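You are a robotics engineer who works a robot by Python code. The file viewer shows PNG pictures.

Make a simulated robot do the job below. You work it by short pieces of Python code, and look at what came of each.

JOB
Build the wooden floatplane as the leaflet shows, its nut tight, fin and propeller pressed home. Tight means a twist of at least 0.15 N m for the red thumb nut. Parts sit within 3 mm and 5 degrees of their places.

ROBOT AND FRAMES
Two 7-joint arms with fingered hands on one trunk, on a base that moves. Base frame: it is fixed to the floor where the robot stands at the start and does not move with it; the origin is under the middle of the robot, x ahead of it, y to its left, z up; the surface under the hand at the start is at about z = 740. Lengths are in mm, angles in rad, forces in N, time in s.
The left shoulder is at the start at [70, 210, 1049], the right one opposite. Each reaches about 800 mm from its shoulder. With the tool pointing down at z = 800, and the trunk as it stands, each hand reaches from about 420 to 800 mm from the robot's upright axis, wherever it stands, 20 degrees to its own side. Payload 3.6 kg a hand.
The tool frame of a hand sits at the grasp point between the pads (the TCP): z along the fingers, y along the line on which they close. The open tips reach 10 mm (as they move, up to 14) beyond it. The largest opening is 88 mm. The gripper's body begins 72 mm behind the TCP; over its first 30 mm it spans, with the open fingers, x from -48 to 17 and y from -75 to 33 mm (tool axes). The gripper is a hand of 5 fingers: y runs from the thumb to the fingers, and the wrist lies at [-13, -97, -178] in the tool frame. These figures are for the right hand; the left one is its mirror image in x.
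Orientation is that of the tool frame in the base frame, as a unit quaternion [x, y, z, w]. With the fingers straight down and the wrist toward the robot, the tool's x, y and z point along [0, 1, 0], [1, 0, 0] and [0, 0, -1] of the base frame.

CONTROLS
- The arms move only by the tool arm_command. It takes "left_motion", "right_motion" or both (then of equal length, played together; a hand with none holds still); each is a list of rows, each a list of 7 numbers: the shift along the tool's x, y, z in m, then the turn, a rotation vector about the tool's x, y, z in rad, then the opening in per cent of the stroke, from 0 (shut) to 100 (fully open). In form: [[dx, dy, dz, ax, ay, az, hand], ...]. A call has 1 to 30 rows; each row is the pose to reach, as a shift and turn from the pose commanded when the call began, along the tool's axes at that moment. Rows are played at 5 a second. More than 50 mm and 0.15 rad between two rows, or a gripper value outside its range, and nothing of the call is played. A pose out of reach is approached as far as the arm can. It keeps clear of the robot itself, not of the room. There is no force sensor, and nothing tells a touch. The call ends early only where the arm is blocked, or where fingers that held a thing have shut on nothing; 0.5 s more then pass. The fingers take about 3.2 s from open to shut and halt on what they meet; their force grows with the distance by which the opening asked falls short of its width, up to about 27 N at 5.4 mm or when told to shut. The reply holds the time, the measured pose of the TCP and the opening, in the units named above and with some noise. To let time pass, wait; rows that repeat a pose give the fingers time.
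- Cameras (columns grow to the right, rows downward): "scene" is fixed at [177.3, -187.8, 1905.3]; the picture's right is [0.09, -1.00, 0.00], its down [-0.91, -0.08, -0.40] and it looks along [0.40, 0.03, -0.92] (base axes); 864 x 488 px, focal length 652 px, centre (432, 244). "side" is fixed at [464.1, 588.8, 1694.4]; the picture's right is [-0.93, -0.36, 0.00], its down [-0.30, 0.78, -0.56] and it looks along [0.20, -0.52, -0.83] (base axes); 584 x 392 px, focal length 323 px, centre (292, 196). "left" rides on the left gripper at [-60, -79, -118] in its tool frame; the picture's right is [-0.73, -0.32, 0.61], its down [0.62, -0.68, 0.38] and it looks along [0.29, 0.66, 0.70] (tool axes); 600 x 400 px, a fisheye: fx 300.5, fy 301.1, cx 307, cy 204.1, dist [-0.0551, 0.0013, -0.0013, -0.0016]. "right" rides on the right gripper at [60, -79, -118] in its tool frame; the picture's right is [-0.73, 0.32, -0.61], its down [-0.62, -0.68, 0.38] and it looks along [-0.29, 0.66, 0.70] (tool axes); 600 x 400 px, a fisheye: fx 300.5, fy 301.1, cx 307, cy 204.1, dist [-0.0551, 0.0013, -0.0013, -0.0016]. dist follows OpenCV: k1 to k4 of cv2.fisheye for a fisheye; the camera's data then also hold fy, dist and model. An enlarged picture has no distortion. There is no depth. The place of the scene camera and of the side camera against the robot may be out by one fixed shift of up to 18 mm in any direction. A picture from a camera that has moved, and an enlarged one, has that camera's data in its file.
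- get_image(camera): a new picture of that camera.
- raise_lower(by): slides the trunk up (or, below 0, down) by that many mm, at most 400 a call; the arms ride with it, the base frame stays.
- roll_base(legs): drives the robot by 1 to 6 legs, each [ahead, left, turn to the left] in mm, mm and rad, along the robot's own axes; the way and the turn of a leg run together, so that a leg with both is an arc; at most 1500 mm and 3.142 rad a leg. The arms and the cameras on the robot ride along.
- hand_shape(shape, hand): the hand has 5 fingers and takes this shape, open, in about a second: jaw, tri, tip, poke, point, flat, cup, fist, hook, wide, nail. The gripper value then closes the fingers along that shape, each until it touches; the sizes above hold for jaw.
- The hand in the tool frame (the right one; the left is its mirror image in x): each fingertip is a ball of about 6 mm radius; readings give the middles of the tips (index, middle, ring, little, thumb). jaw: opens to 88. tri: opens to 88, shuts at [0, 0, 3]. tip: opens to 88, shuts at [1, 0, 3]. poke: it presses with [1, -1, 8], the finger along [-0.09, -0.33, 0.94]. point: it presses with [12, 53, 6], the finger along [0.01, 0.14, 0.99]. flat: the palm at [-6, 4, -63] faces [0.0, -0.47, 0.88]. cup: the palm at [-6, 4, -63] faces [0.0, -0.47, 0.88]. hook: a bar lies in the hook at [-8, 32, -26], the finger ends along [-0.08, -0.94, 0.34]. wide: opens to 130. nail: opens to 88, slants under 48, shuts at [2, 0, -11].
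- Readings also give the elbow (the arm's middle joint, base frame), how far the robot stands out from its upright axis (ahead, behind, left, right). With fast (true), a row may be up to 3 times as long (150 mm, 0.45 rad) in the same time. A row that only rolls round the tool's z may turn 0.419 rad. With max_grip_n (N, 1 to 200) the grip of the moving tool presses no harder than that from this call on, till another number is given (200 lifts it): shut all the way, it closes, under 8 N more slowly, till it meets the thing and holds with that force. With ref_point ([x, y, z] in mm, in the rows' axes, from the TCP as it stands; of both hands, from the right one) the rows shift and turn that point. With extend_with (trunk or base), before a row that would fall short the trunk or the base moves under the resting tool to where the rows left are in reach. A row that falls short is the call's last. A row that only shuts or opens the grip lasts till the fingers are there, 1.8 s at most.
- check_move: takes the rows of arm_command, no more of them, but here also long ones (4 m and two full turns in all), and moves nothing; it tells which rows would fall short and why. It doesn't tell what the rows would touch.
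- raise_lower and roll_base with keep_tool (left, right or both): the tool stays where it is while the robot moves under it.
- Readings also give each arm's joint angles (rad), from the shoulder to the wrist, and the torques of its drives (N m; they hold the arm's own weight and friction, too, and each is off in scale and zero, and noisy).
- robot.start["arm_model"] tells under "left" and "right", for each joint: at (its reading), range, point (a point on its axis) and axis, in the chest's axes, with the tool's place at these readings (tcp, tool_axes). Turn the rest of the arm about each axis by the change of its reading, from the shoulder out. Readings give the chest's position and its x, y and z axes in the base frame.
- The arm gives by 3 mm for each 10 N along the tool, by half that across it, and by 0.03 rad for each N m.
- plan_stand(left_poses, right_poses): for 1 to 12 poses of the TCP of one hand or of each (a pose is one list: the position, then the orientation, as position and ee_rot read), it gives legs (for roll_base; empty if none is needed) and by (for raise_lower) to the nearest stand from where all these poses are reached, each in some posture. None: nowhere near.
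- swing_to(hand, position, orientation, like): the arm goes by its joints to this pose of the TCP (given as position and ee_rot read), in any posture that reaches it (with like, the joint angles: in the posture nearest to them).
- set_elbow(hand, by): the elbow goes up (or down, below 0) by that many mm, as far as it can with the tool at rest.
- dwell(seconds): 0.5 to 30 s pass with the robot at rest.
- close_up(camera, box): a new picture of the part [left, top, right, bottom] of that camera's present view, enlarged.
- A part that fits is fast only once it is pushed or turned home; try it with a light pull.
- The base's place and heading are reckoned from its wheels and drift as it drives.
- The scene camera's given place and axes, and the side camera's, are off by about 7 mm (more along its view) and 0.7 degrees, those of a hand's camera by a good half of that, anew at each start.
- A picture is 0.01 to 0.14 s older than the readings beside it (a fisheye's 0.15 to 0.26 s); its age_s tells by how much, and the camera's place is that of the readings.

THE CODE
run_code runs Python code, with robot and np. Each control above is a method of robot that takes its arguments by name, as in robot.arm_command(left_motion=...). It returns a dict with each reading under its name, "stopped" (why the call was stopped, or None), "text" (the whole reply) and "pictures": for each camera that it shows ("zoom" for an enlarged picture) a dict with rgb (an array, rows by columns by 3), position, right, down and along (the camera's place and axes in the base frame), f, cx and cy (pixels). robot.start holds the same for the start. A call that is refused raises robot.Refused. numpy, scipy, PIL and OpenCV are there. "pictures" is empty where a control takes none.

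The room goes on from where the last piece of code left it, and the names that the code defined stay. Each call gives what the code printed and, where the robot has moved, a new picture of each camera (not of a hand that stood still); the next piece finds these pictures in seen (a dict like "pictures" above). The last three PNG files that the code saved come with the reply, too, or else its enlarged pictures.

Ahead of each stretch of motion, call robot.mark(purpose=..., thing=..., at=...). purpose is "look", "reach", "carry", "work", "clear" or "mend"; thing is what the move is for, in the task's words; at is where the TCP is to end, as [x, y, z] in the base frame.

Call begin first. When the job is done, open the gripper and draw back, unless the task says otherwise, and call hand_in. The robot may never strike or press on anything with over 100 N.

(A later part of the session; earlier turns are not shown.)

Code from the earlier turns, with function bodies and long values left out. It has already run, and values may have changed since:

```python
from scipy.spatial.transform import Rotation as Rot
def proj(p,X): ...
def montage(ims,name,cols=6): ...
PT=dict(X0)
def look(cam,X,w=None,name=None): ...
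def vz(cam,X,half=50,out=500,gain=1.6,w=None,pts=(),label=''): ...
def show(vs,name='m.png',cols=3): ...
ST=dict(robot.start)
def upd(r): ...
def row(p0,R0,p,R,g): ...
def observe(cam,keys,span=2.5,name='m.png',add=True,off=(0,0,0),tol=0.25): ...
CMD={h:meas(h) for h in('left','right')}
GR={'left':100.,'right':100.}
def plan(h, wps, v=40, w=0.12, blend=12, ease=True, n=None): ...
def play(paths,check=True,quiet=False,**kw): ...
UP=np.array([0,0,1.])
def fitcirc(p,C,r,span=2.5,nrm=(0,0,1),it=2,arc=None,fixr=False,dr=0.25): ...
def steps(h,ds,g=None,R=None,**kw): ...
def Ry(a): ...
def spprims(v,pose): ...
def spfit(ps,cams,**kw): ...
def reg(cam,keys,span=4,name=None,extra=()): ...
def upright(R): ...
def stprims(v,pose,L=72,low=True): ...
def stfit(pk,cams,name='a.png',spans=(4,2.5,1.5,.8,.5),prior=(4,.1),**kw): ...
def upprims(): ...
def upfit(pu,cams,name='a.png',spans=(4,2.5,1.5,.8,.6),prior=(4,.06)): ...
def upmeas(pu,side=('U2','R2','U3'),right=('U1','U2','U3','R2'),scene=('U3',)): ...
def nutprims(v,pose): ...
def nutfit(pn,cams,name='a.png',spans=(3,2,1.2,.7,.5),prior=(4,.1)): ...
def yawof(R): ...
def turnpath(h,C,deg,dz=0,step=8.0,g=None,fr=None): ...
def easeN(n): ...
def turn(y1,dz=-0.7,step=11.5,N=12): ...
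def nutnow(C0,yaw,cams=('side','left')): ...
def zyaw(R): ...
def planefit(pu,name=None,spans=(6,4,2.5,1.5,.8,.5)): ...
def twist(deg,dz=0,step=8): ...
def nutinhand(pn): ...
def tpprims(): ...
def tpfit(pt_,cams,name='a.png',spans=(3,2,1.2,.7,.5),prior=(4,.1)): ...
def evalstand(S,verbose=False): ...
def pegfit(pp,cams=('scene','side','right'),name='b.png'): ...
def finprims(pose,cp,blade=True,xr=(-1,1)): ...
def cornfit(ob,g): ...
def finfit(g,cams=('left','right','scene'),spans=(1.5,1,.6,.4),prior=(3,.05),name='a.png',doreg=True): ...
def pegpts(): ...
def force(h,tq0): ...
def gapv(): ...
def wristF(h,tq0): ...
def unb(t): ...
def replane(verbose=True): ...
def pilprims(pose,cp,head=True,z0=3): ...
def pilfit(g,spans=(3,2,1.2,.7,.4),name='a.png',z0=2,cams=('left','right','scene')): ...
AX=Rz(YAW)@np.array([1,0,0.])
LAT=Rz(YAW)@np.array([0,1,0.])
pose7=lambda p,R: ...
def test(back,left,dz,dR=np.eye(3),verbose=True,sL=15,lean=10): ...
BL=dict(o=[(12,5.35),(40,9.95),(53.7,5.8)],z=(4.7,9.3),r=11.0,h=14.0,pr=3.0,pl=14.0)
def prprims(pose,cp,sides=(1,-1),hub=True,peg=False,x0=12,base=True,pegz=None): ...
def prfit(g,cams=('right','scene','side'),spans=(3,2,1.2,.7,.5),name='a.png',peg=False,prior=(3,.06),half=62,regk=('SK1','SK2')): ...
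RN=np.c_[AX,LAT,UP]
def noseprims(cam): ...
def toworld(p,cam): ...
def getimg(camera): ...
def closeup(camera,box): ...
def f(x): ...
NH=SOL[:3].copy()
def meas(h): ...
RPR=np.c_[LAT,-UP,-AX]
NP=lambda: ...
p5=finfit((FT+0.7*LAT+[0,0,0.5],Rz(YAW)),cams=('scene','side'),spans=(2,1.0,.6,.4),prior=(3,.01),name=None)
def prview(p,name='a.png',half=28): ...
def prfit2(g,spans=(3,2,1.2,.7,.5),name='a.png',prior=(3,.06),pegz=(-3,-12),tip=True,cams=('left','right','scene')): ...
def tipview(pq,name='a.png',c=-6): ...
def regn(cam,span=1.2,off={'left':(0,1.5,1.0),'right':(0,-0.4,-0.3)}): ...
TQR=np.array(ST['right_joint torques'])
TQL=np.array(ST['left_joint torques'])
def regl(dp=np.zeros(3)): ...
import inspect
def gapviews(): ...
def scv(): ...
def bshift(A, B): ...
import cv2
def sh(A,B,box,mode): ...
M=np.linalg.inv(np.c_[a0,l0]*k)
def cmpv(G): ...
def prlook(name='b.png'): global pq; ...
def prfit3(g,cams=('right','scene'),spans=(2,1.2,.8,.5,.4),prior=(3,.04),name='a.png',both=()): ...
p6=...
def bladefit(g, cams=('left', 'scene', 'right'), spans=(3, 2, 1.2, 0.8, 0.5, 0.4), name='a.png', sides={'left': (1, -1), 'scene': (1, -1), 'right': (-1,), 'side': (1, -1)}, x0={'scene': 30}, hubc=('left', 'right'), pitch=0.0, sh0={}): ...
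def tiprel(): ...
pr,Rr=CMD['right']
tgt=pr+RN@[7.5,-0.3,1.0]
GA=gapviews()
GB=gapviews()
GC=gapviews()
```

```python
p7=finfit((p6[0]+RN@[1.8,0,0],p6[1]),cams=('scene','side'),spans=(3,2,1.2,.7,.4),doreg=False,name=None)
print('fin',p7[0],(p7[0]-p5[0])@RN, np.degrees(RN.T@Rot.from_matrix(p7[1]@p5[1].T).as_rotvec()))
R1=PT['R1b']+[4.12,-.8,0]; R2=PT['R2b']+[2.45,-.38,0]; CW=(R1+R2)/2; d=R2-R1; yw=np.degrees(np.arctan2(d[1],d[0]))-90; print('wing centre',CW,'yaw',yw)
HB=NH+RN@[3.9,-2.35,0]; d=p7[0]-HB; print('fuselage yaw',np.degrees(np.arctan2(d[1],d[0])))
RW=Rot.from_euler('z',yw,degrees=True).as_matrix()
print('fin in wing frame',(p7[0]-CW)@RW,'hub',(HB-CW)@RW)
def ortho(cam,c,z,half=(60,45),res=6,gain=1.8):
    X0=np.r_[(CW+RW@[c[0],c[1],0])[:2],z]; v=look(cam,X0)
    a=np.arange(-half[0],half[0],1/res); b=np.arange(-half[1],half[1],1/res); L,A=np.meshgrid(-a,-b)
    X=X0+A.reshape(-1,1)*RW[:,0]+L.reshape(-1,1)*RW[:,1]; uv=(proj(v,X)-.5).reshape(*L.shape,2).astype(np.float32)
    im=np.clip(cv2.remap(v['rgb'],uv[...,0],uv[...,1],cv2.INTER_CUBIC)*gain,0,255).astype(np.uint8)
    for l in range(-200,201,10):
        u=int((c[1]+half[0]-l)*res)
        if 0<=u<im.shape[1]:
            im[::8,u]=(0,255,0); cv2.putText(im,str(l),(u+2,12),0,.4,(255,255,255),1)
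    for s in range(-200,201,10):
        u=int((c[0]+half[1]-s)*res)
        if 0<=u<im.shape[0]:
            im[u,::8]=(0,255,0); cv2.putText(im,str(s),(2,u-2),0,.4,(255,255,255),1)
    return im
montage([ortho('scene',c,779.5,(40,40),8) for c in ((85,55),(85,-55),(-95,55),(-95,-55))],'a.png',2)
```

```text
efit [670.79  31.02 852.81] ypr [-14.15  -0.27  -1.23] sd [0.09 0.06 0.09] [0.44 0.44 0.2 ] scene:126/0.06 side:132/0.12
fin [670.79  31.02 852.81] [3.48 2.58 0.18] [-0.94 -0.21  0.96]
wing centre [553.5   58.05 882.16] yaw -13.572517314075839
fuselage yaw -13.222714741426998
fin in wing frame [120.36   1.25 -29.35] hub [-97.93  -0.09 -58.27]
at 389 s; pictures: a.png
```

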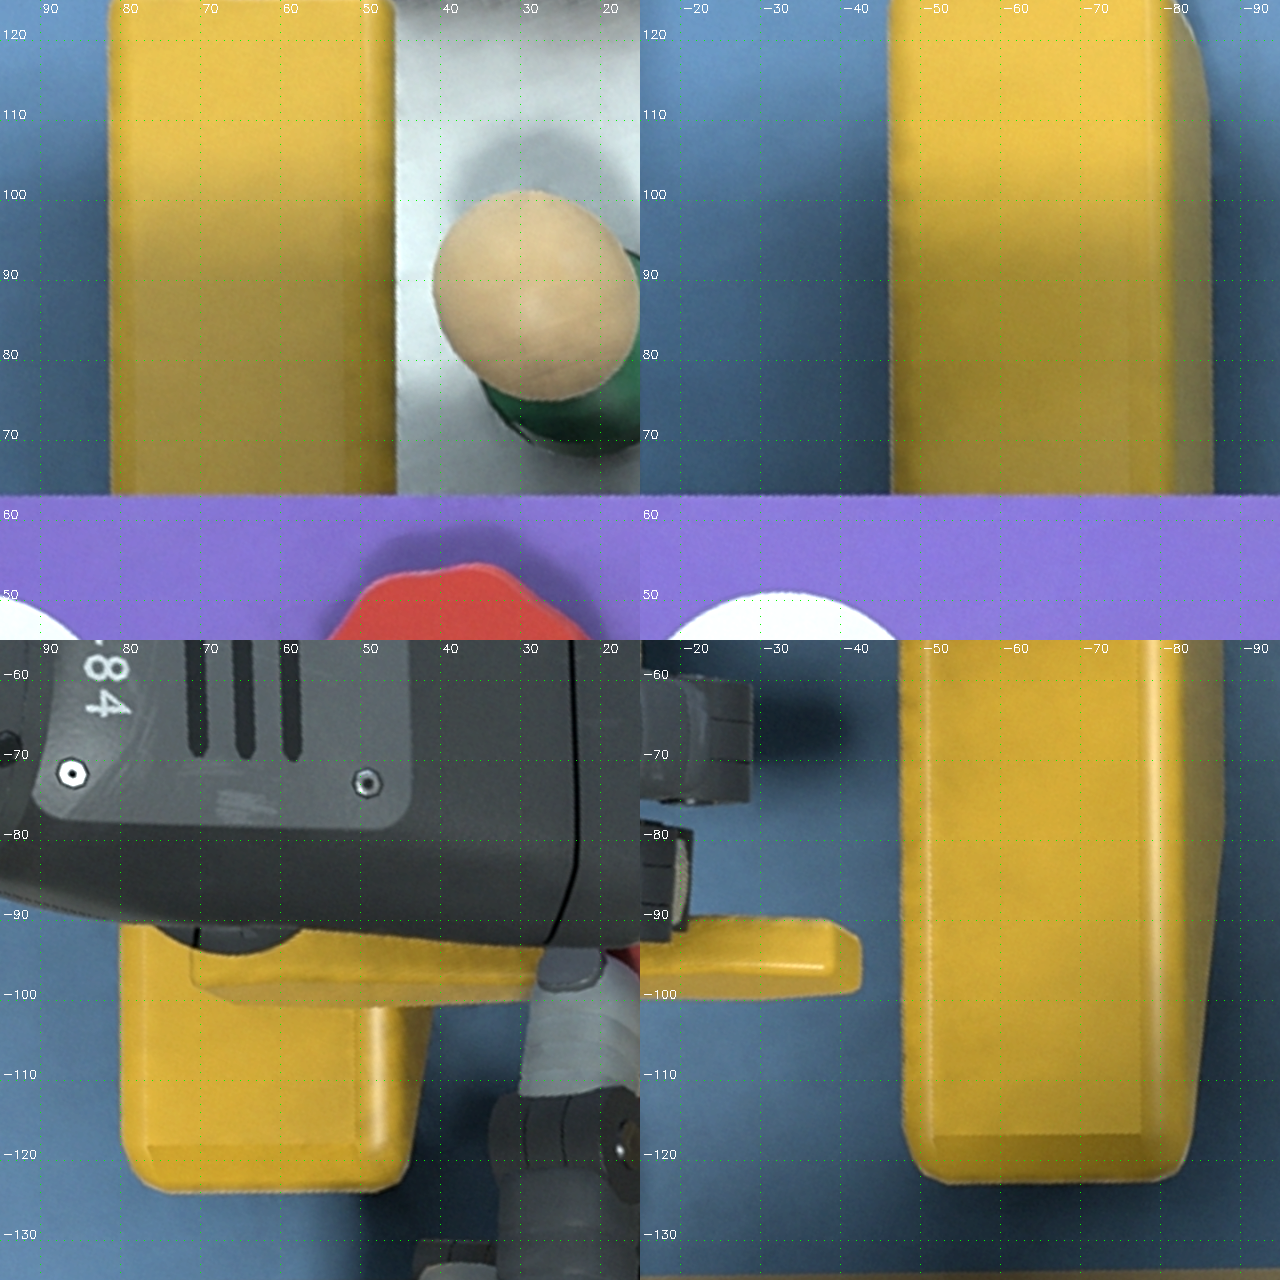

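```python
pr,Rr=CMD['right']; pl,Rl=CMD['left']
endr=np.array([360.,10,875]); endl=np.array([395.,185,950])
Rr2=Rot.from_rotvec(LAT*np.radians(7)).as_matrix()@Rr; Rr3=Rot.from_rotvec(LAT*np.radians(38)).as_matrix()@Rr
Rr3=Rot.from_euler('z',-12,degrees=True).as_matrix()@Rr3
G0=dict(GR); GR['right']=40; GR['left']=62
PRt=plan('right',[(pr-38*AX+UP*1.0,Rr2,40),(endr,Rr3,40)],v=20,w=0.1,blend=8,n=11)
PLt=plan('left',[(pl+UP*42,Rl,62),(endl,Rl,62)],v=22,w=0.1,blend=8,n=11)
GR.update(G0)
for a,b in zip(PRt,PLt): print((a[0]-pr)@RN,(b[0]-pl)@RN)
print(robot.check_move(right_motion=[row(*CMD['right'],*q) for q in PRt],left_motion=[row(*CMD['left'],*q) for q in PLt])['text'])
```

```text
[-6.55 -0.    0.17] [-0.    0.    8.26]
[-19.61  -0.02   0.53] [-0.03  0.02 24.75]
[-34.21  -1.9    1.87] [-3.47  2.83 42.86]
[-41.09 -12.01   7.22] [-16.09  13.1   54.2 ]
[-44.79 -25.49  14.21] [-29.89  24.33  64.67]
[-48.41 -39.06  21.25] [-43.69  35.56  75.14]
[-52.03 -52.64  28.29] [-57.49  46.79  85.61]
[-55.65 -66.22  35.32] [-71.29  58.03  96.08]
[-59.27 -79.79  42.36] [-85.09  69.26 106.55]
[-62.17 -90.65  47.99] [-96.13  78.25 114.92]
[-63.61 -96.08  50.8 ] [-101.65   82.74  119.11]
every row is in reach
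left fingertips at the last pose, as now bent (base frame): [[379.0, 160.0, 946.0], [393.0, 157.0, 949.0], [403.0, 184.0, 1009.0], [412.0, 183.0, 1015.0], [400.0, 210.0, 948.0]]
right fingertips at the last pose, as now bent (base frame): [[351.0, 4.0, 862.0], [358.0, 18.0, 862.0], [329.0, 49.0, 906.0], [331.0, 59.0, 909.0], [367.0, 5.0, 887.0]]
at 389 s; pictures: scene, side
```

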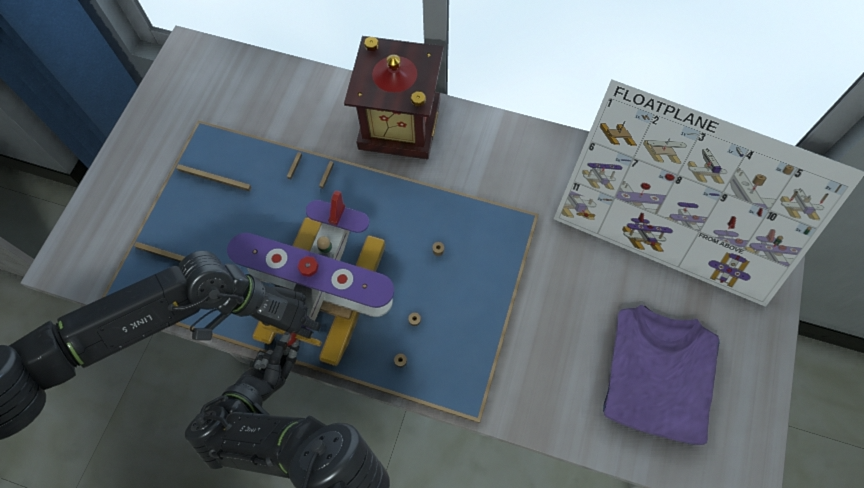

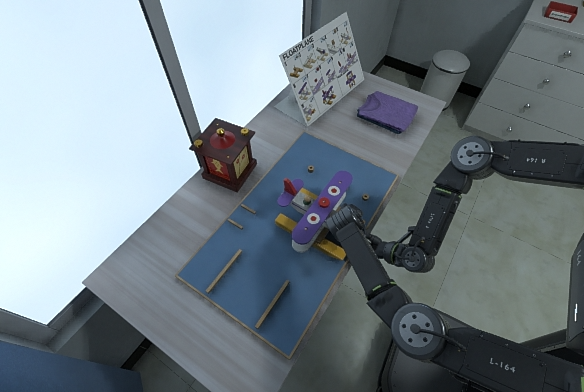

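```python
robot.mark(purpose='clear',thing='propeller',at=list(endr))
play({'right':[(pr,Rr,40)],'left':[(pl,Rl,62)]},check=False,max_grip_n=4)
print(ST['right_fingertips'],ST['left_fingertips'])
tR=np.array(ST['right_fingertips']); tL=np.array(ST['left_fingertips'])
assert tR[0,1]-tR[4,1]>40 and tL[0,1]-tL[4,1]>60
play({'right':PRt,'left':PLt})
observe('scene',['R1b','R2b'],add=False,name=None,off=(3,0,0))
show([vz('scene',[480,75,830],80,900,gain=1.6),vz('side',[480,75,830],90,900,gain=1.6)],'a.png')
show([vz('left',HB,70,900,gain=2.2,w=300),vz('right',HB,70,900,gain=2.2,w=240)],'b.png')
```

```text
right t 390.3 cmd [445.64  87.09 824.2 ] meas-cmd [-0.74  0.31 -1.7 ] mrad [-2.88  1.92  4.4 ] w 33.9 q [1.162, 0.237, -2.175, 1.553, 0.044, -1.379, -0.934] chest z 1224.0
left t 390.3 cmd [472.7   79.44 830.89] meas-cmd [-0.6  -0.34  2.61] mrad [ 0.16  0.86 -0.62] w 56.8 q [1.045, 0.059, -1.292, 0.85, -1.602, 0.922, 1.943] chest z 1224.0
[[8.0, 22.9, 3.2], [-6.7, 23.5, 2.8], [-21.0, -6.0, -46.5], [-31.1, -6.8, -51.8], [0.2, -23.4, 3.0]] [[-7.1, 36.9, 3.0], [7.3, 32.9, 3.8], [21.1, -4.3, -46.7], [31.7, -7.3, -53.0], [-0.8, -34.1, 3.7]]
right t 393.8 cmd [360.  10. 875.] meas-cmd [-0.8  1.9 -0.6] mrad [ 0.73 -2.17  2.88] w 33.9 q [1.457, 0.632, -2.033, 2.021, 0.862, -1.274, -1.189] chest z 1223.4
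left t 393.8 cmd [395. 185. 950.] meas-cmd [-1.2 -1.1  0.6] mrad [ 0.16  0.86 -0.62] w 56.0 q [1.112, 0.604, -1.276, 1.778, -1.679, 1.045, 2.436] chest z 1223.4
Traceback (most recent call last):
  File "code25", line 4, in fitcirc
    res=0.1 if r<8 else 0.15; half=r+span+2; im=ortho(p,C,half,res,(e1,e2)).astype(np.float32); n=im.shape[0]
                                                ~~~~~^^^^^^^^^^^^^^^^^^^^^^
  File "code222", line 8, in ortho
    X0=np.r_[(CW+RW@[c[0],c[1],0])[:2],z]; v=look(cam,X0)
                                             ~~~~^^^^^^^^
  File "code12", line 8, in look
    p=cor(P0[cam],cam) if cam in('scene','side') else full(cam)
                                                      ~~~~^^^^^
  File "code173", line 9, in getimg
    r=robot.get_image(camera=camera); return dict(r,pictures={k:toworld(p,camera) for k,p in r['pictures'].items()})
Refused: Expecting ',' delimiter: line 1 column 200001 (char 200000)
at 394 s; pictures: scene, right, left, side, 3178_zoom.png
```

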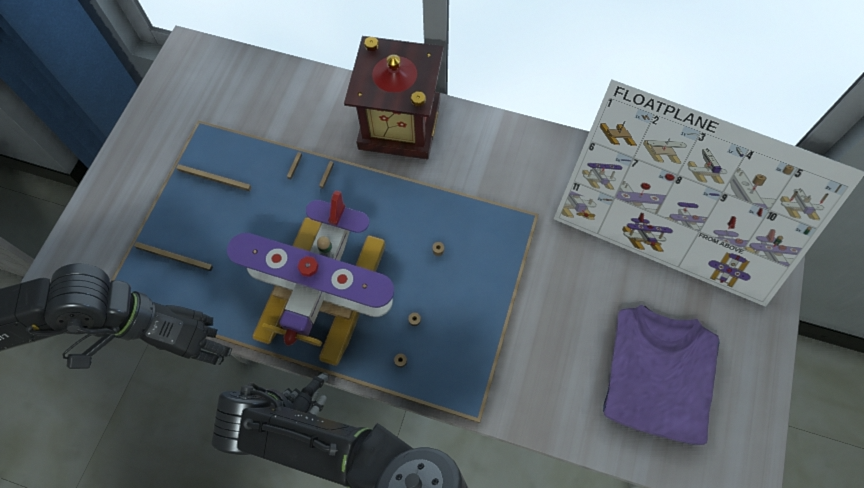

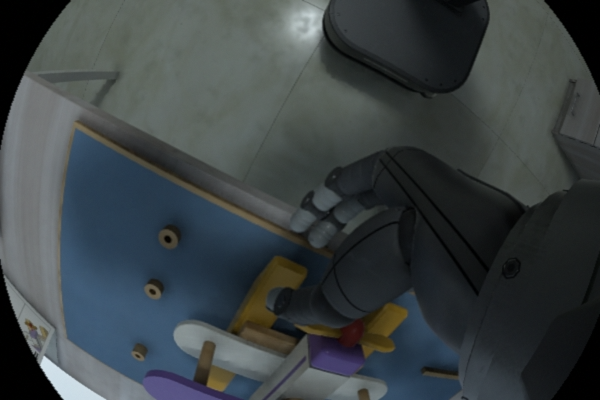

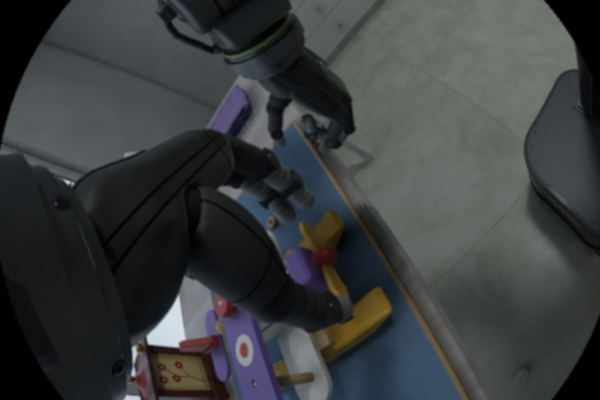

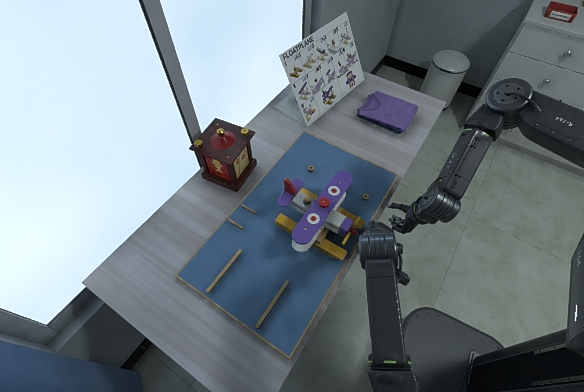

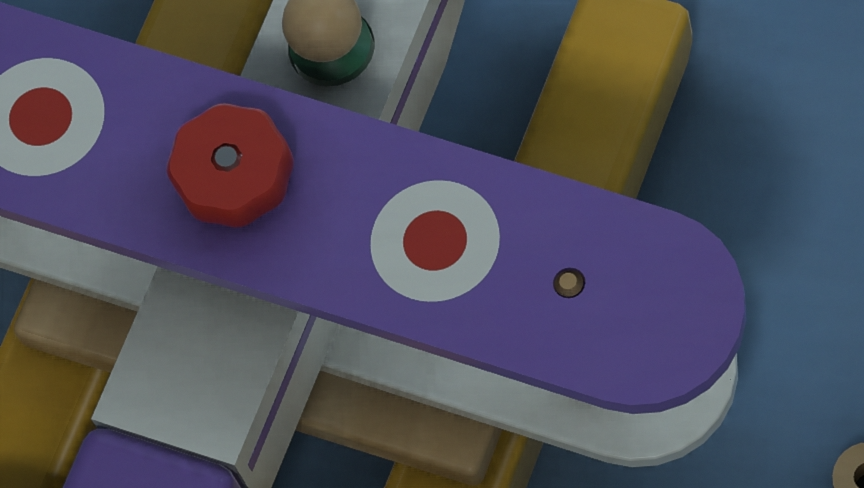

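```python
show([vz('scene',HB+10*AX,62,620,gain=1.7),vz('side',HB+10*AX,70,620,gain=1.7),vz('left',HB,62,620,gain=2.2,w=170),
      vz('scene',HB,18,620,gain=2.0),vz('side',HB,22,620,gain=2.0),vz('right',HB,62,620,gain=2.2,w=150)],'a.png')
z=robot.close_up(camera='scene',box=[545,70,864,310])['pictures']['zoom']['rgb']
z2=robot.close_up(camera='scene',box=[200,175,430,375])['pictures']['zoom']['rgb']
z3=robot.close_up(camera='scene',box=[600,200,770,296])['pictures']['zoom']['rgb']
z4=robot.close_up(camera='side',box=[255,160,390,265])['pictures']['zoom']['rgb']
def fitb(a,w=900,h=640):
    s=min(w/a.shape[1],h/a.shape[0]); b=cv2.resize(a,None,fx=s,fy=s,interpolation=cv2.INTER_CUBIC); o=np.zeros((h,w,3),np.uint8); o[:b.shape[0],:b.shape[1]]=b[:h,:w]; return np.clip(o*1.4,0,255).astype(np.uint8)
montage([fitb(a) for a in (z,z2,z3,z4)],'b.png',2)
x=bladefit((HB,Rot.from_rotvec(RN@np.radians([-3.3,0,1.2])).as_matrix()@RPR),cams=('scene','side','left'),spans=(2,1.2,.8,.5,.4),x0={},hubc=('scene','side','left'),name='c.png')
p8=finfit(p7,cams=('scene','side'),spans=(2,1.2,.7,.4),doreg=False,name=None)
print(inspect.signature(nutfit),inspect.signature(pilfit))
```

```text
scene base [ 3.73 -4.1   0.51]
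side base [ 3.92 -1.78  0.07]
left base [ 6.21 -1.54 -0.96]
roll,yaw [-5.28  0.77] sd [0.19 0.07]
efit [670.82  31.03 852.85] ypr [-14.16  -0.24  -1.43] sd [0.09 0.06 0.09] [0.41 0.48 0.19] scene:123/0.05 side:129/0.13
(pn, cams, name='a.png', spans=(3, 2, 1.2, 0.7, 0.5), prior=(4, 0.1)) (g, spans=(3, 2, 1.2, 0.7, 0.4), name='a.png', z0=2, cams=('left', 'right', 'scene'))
at 394 s; pictures: a.png, b.png, c.png
```

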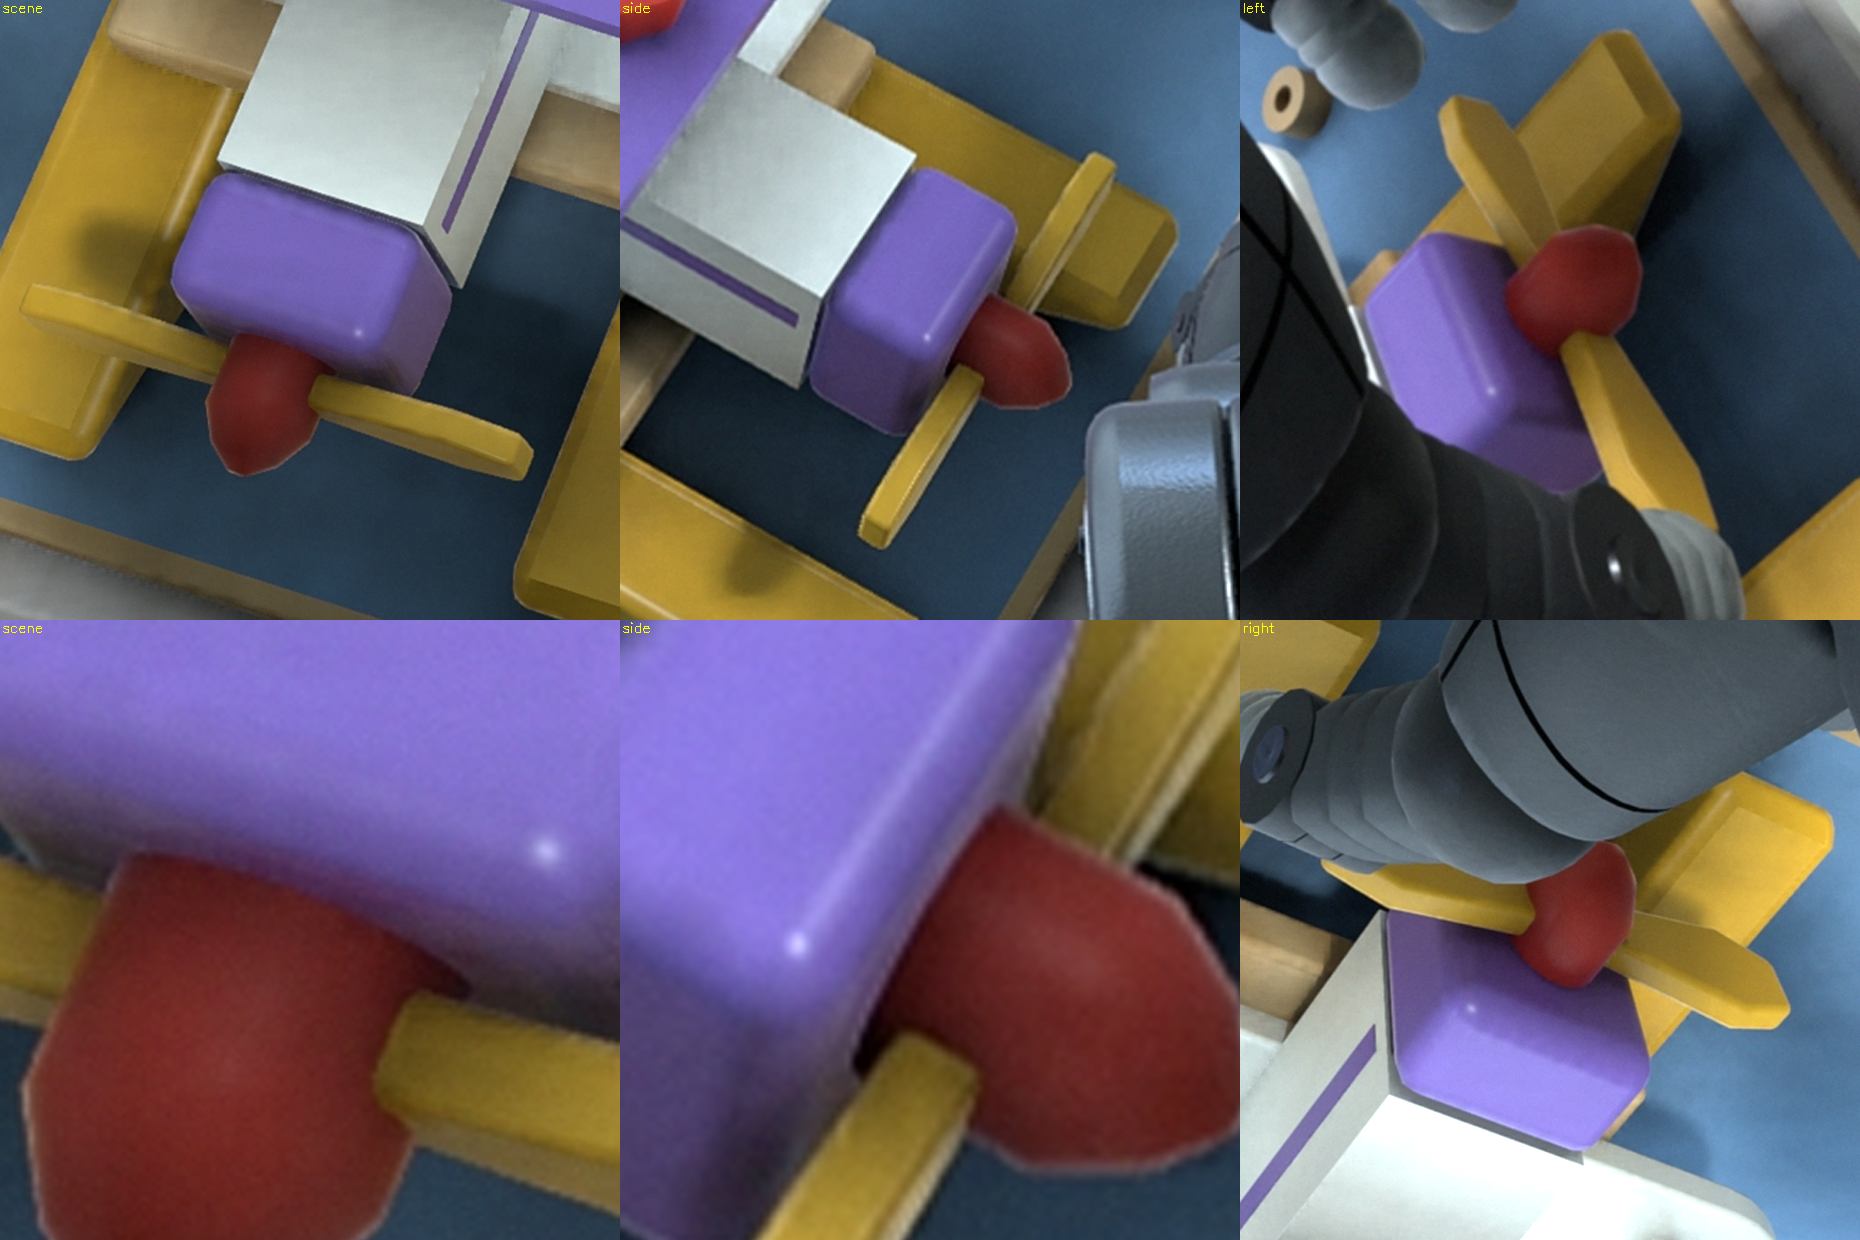

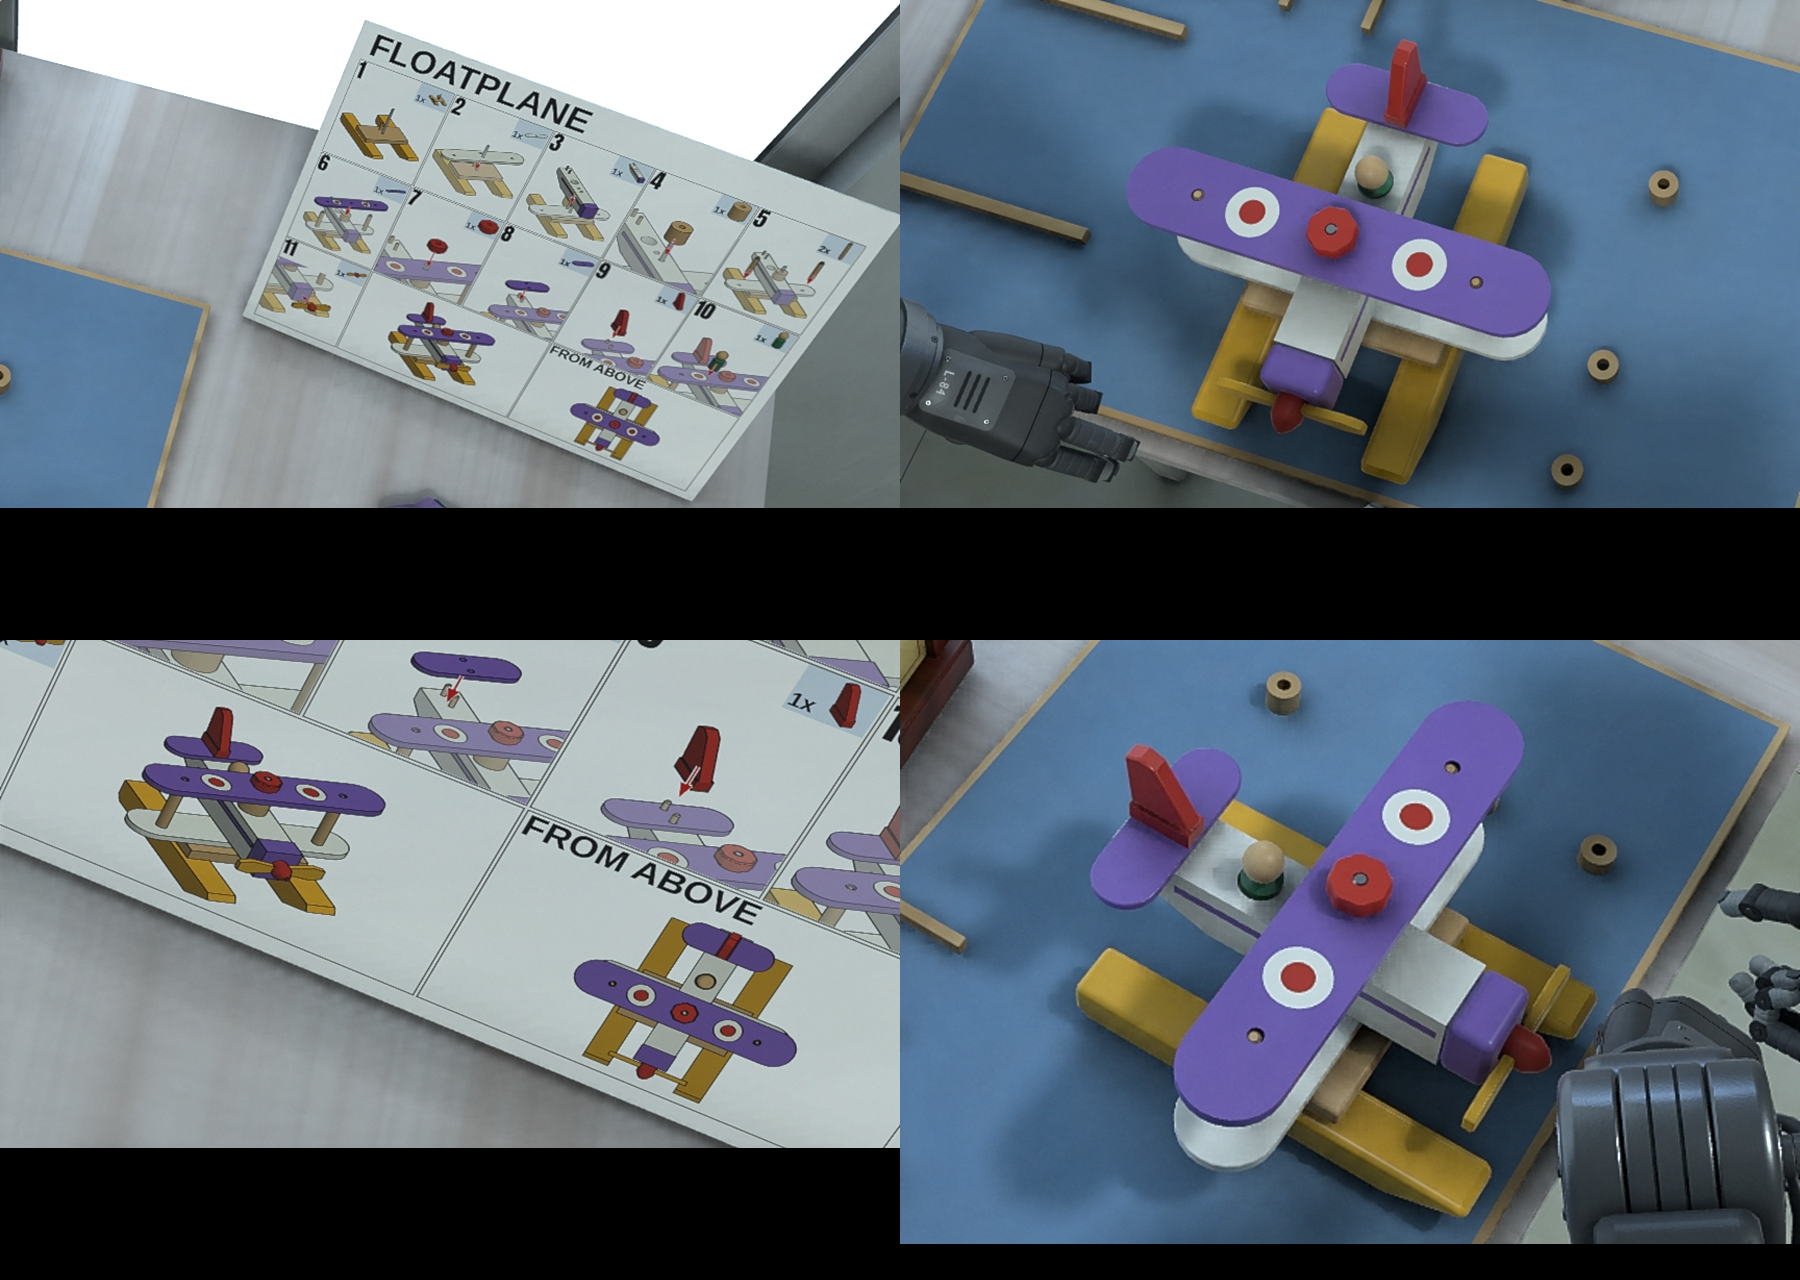

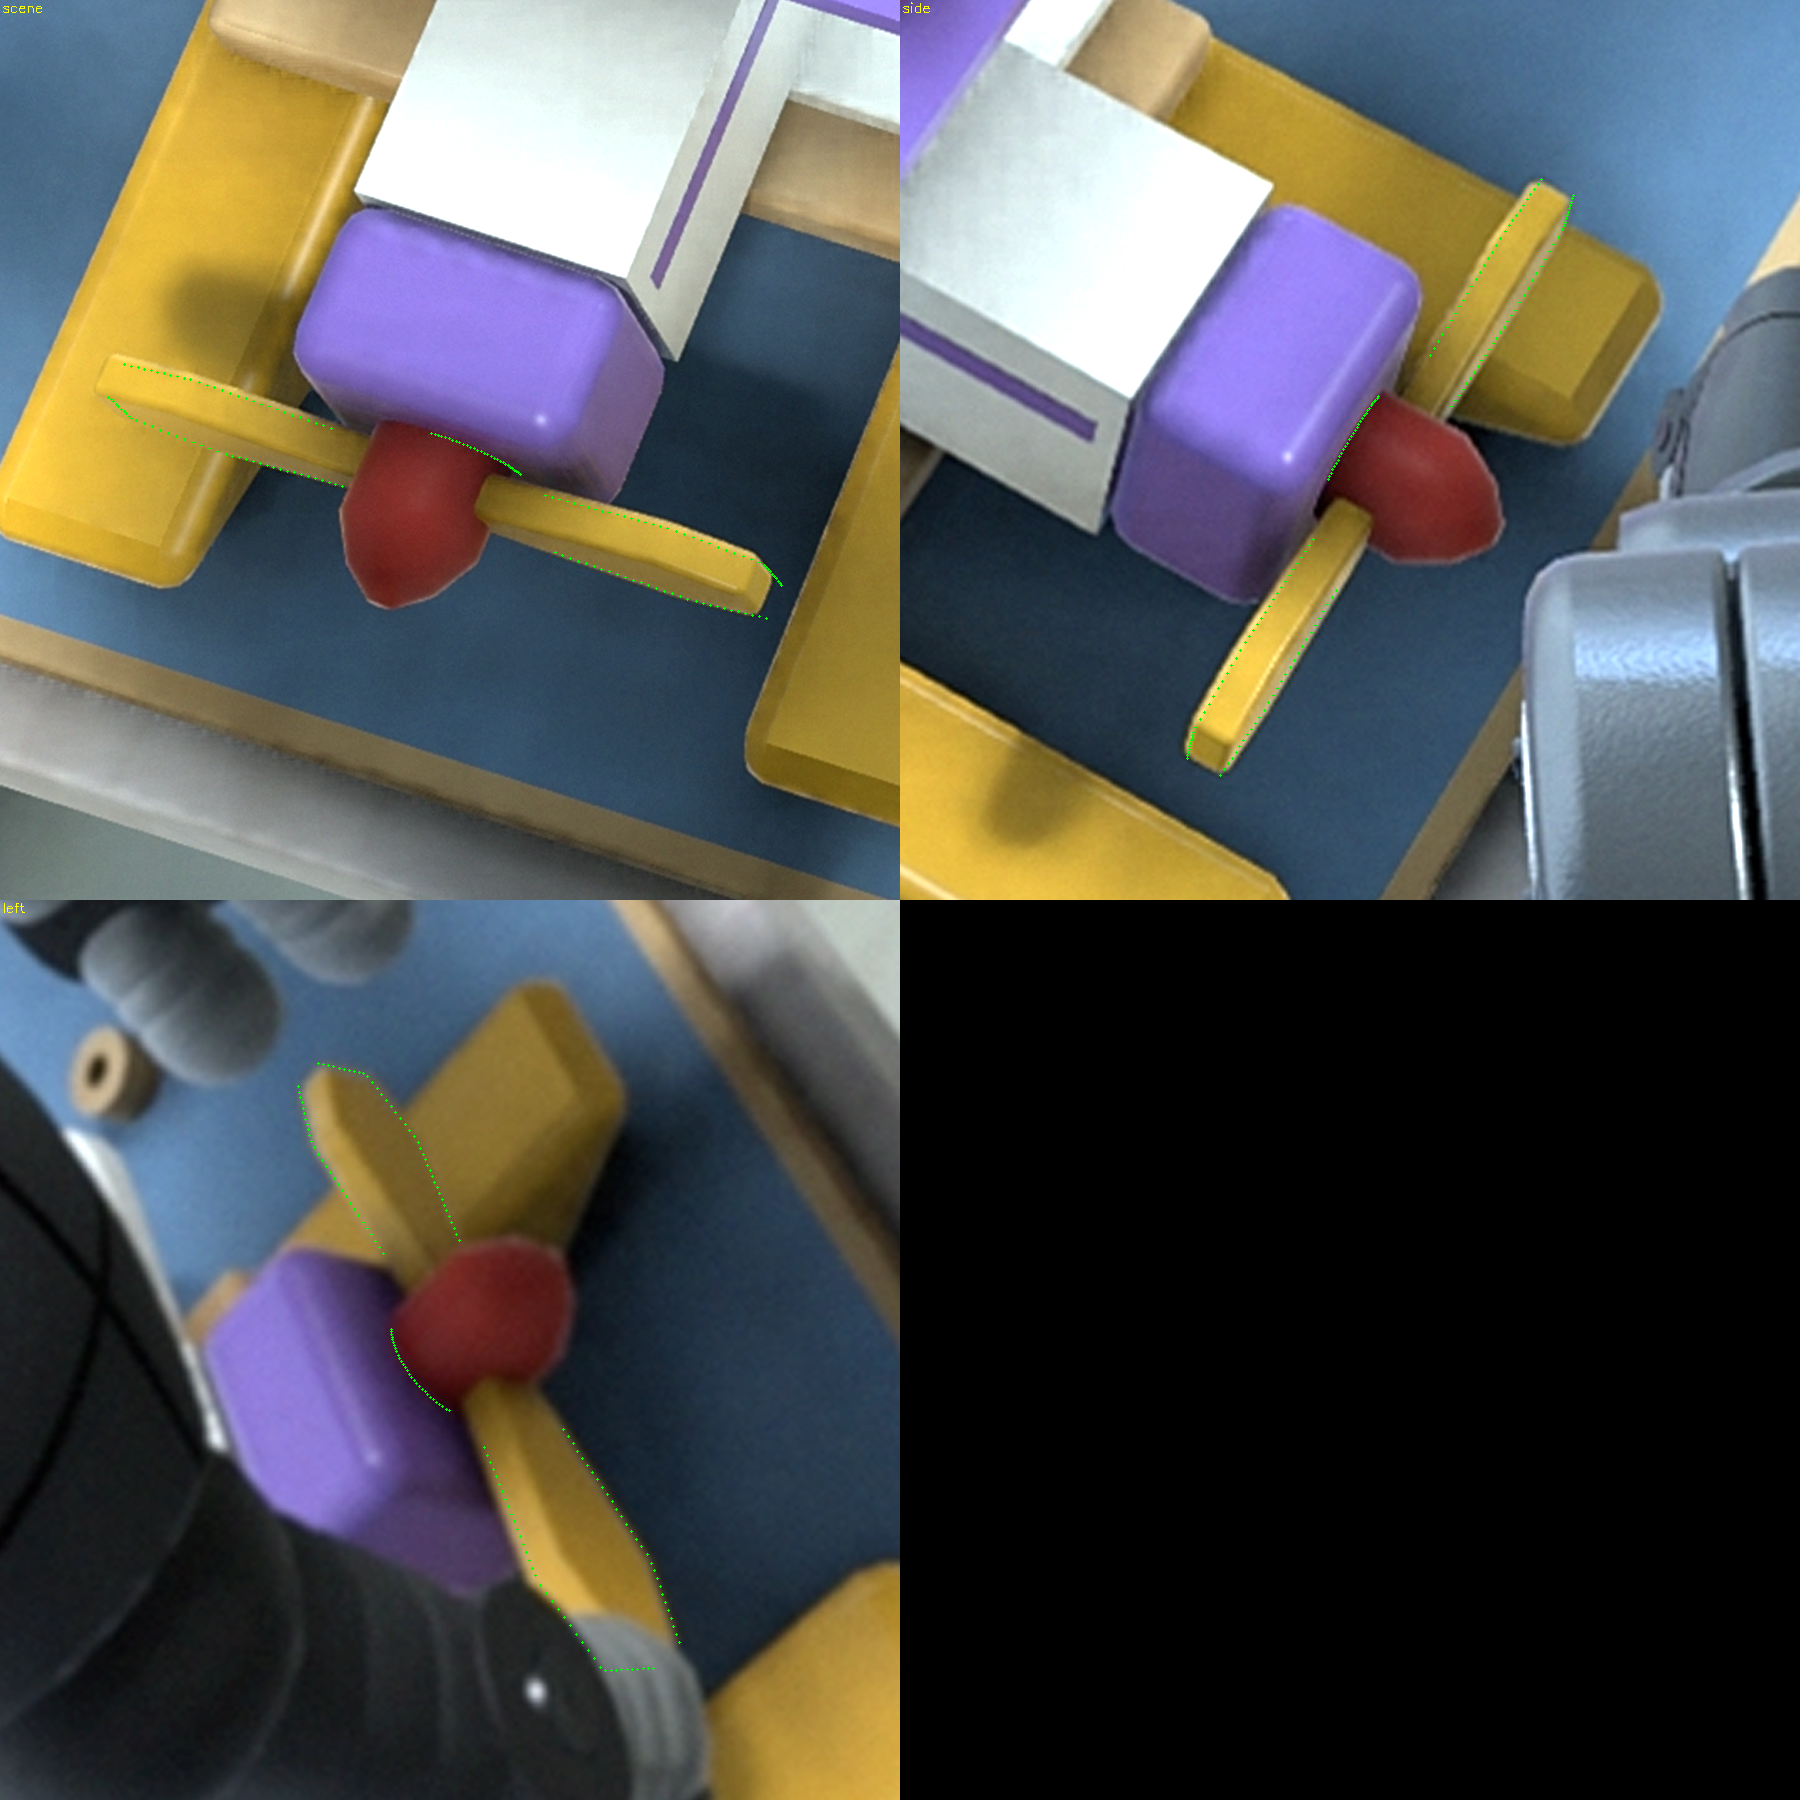

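```python
upd(robot.dwell(seconds=0.5))
VR=vz('right',HB+8*AX,62,1300,gain=2.2,w=150); VL=vz('left',HB+8*AX,62,1300,gain=2.2,w=170)
print((VR['position']-HB)@RN,(VL['position']-HB)@RN)
show([VR],'a.png'); show([VL],'b.png'); print(BL)
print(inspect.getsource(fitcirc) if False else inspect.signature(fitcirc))
```

```text
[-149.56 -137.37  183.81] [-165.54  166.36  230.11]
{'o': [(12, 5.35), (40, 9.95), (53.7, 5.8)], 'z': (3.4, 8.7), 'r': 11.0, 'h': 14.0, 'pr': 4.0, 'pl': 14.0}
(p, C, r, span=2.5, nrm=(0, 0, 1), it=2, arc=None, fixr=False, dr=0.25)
at 394 s; pictures: scene, side, a.png, b.png
```

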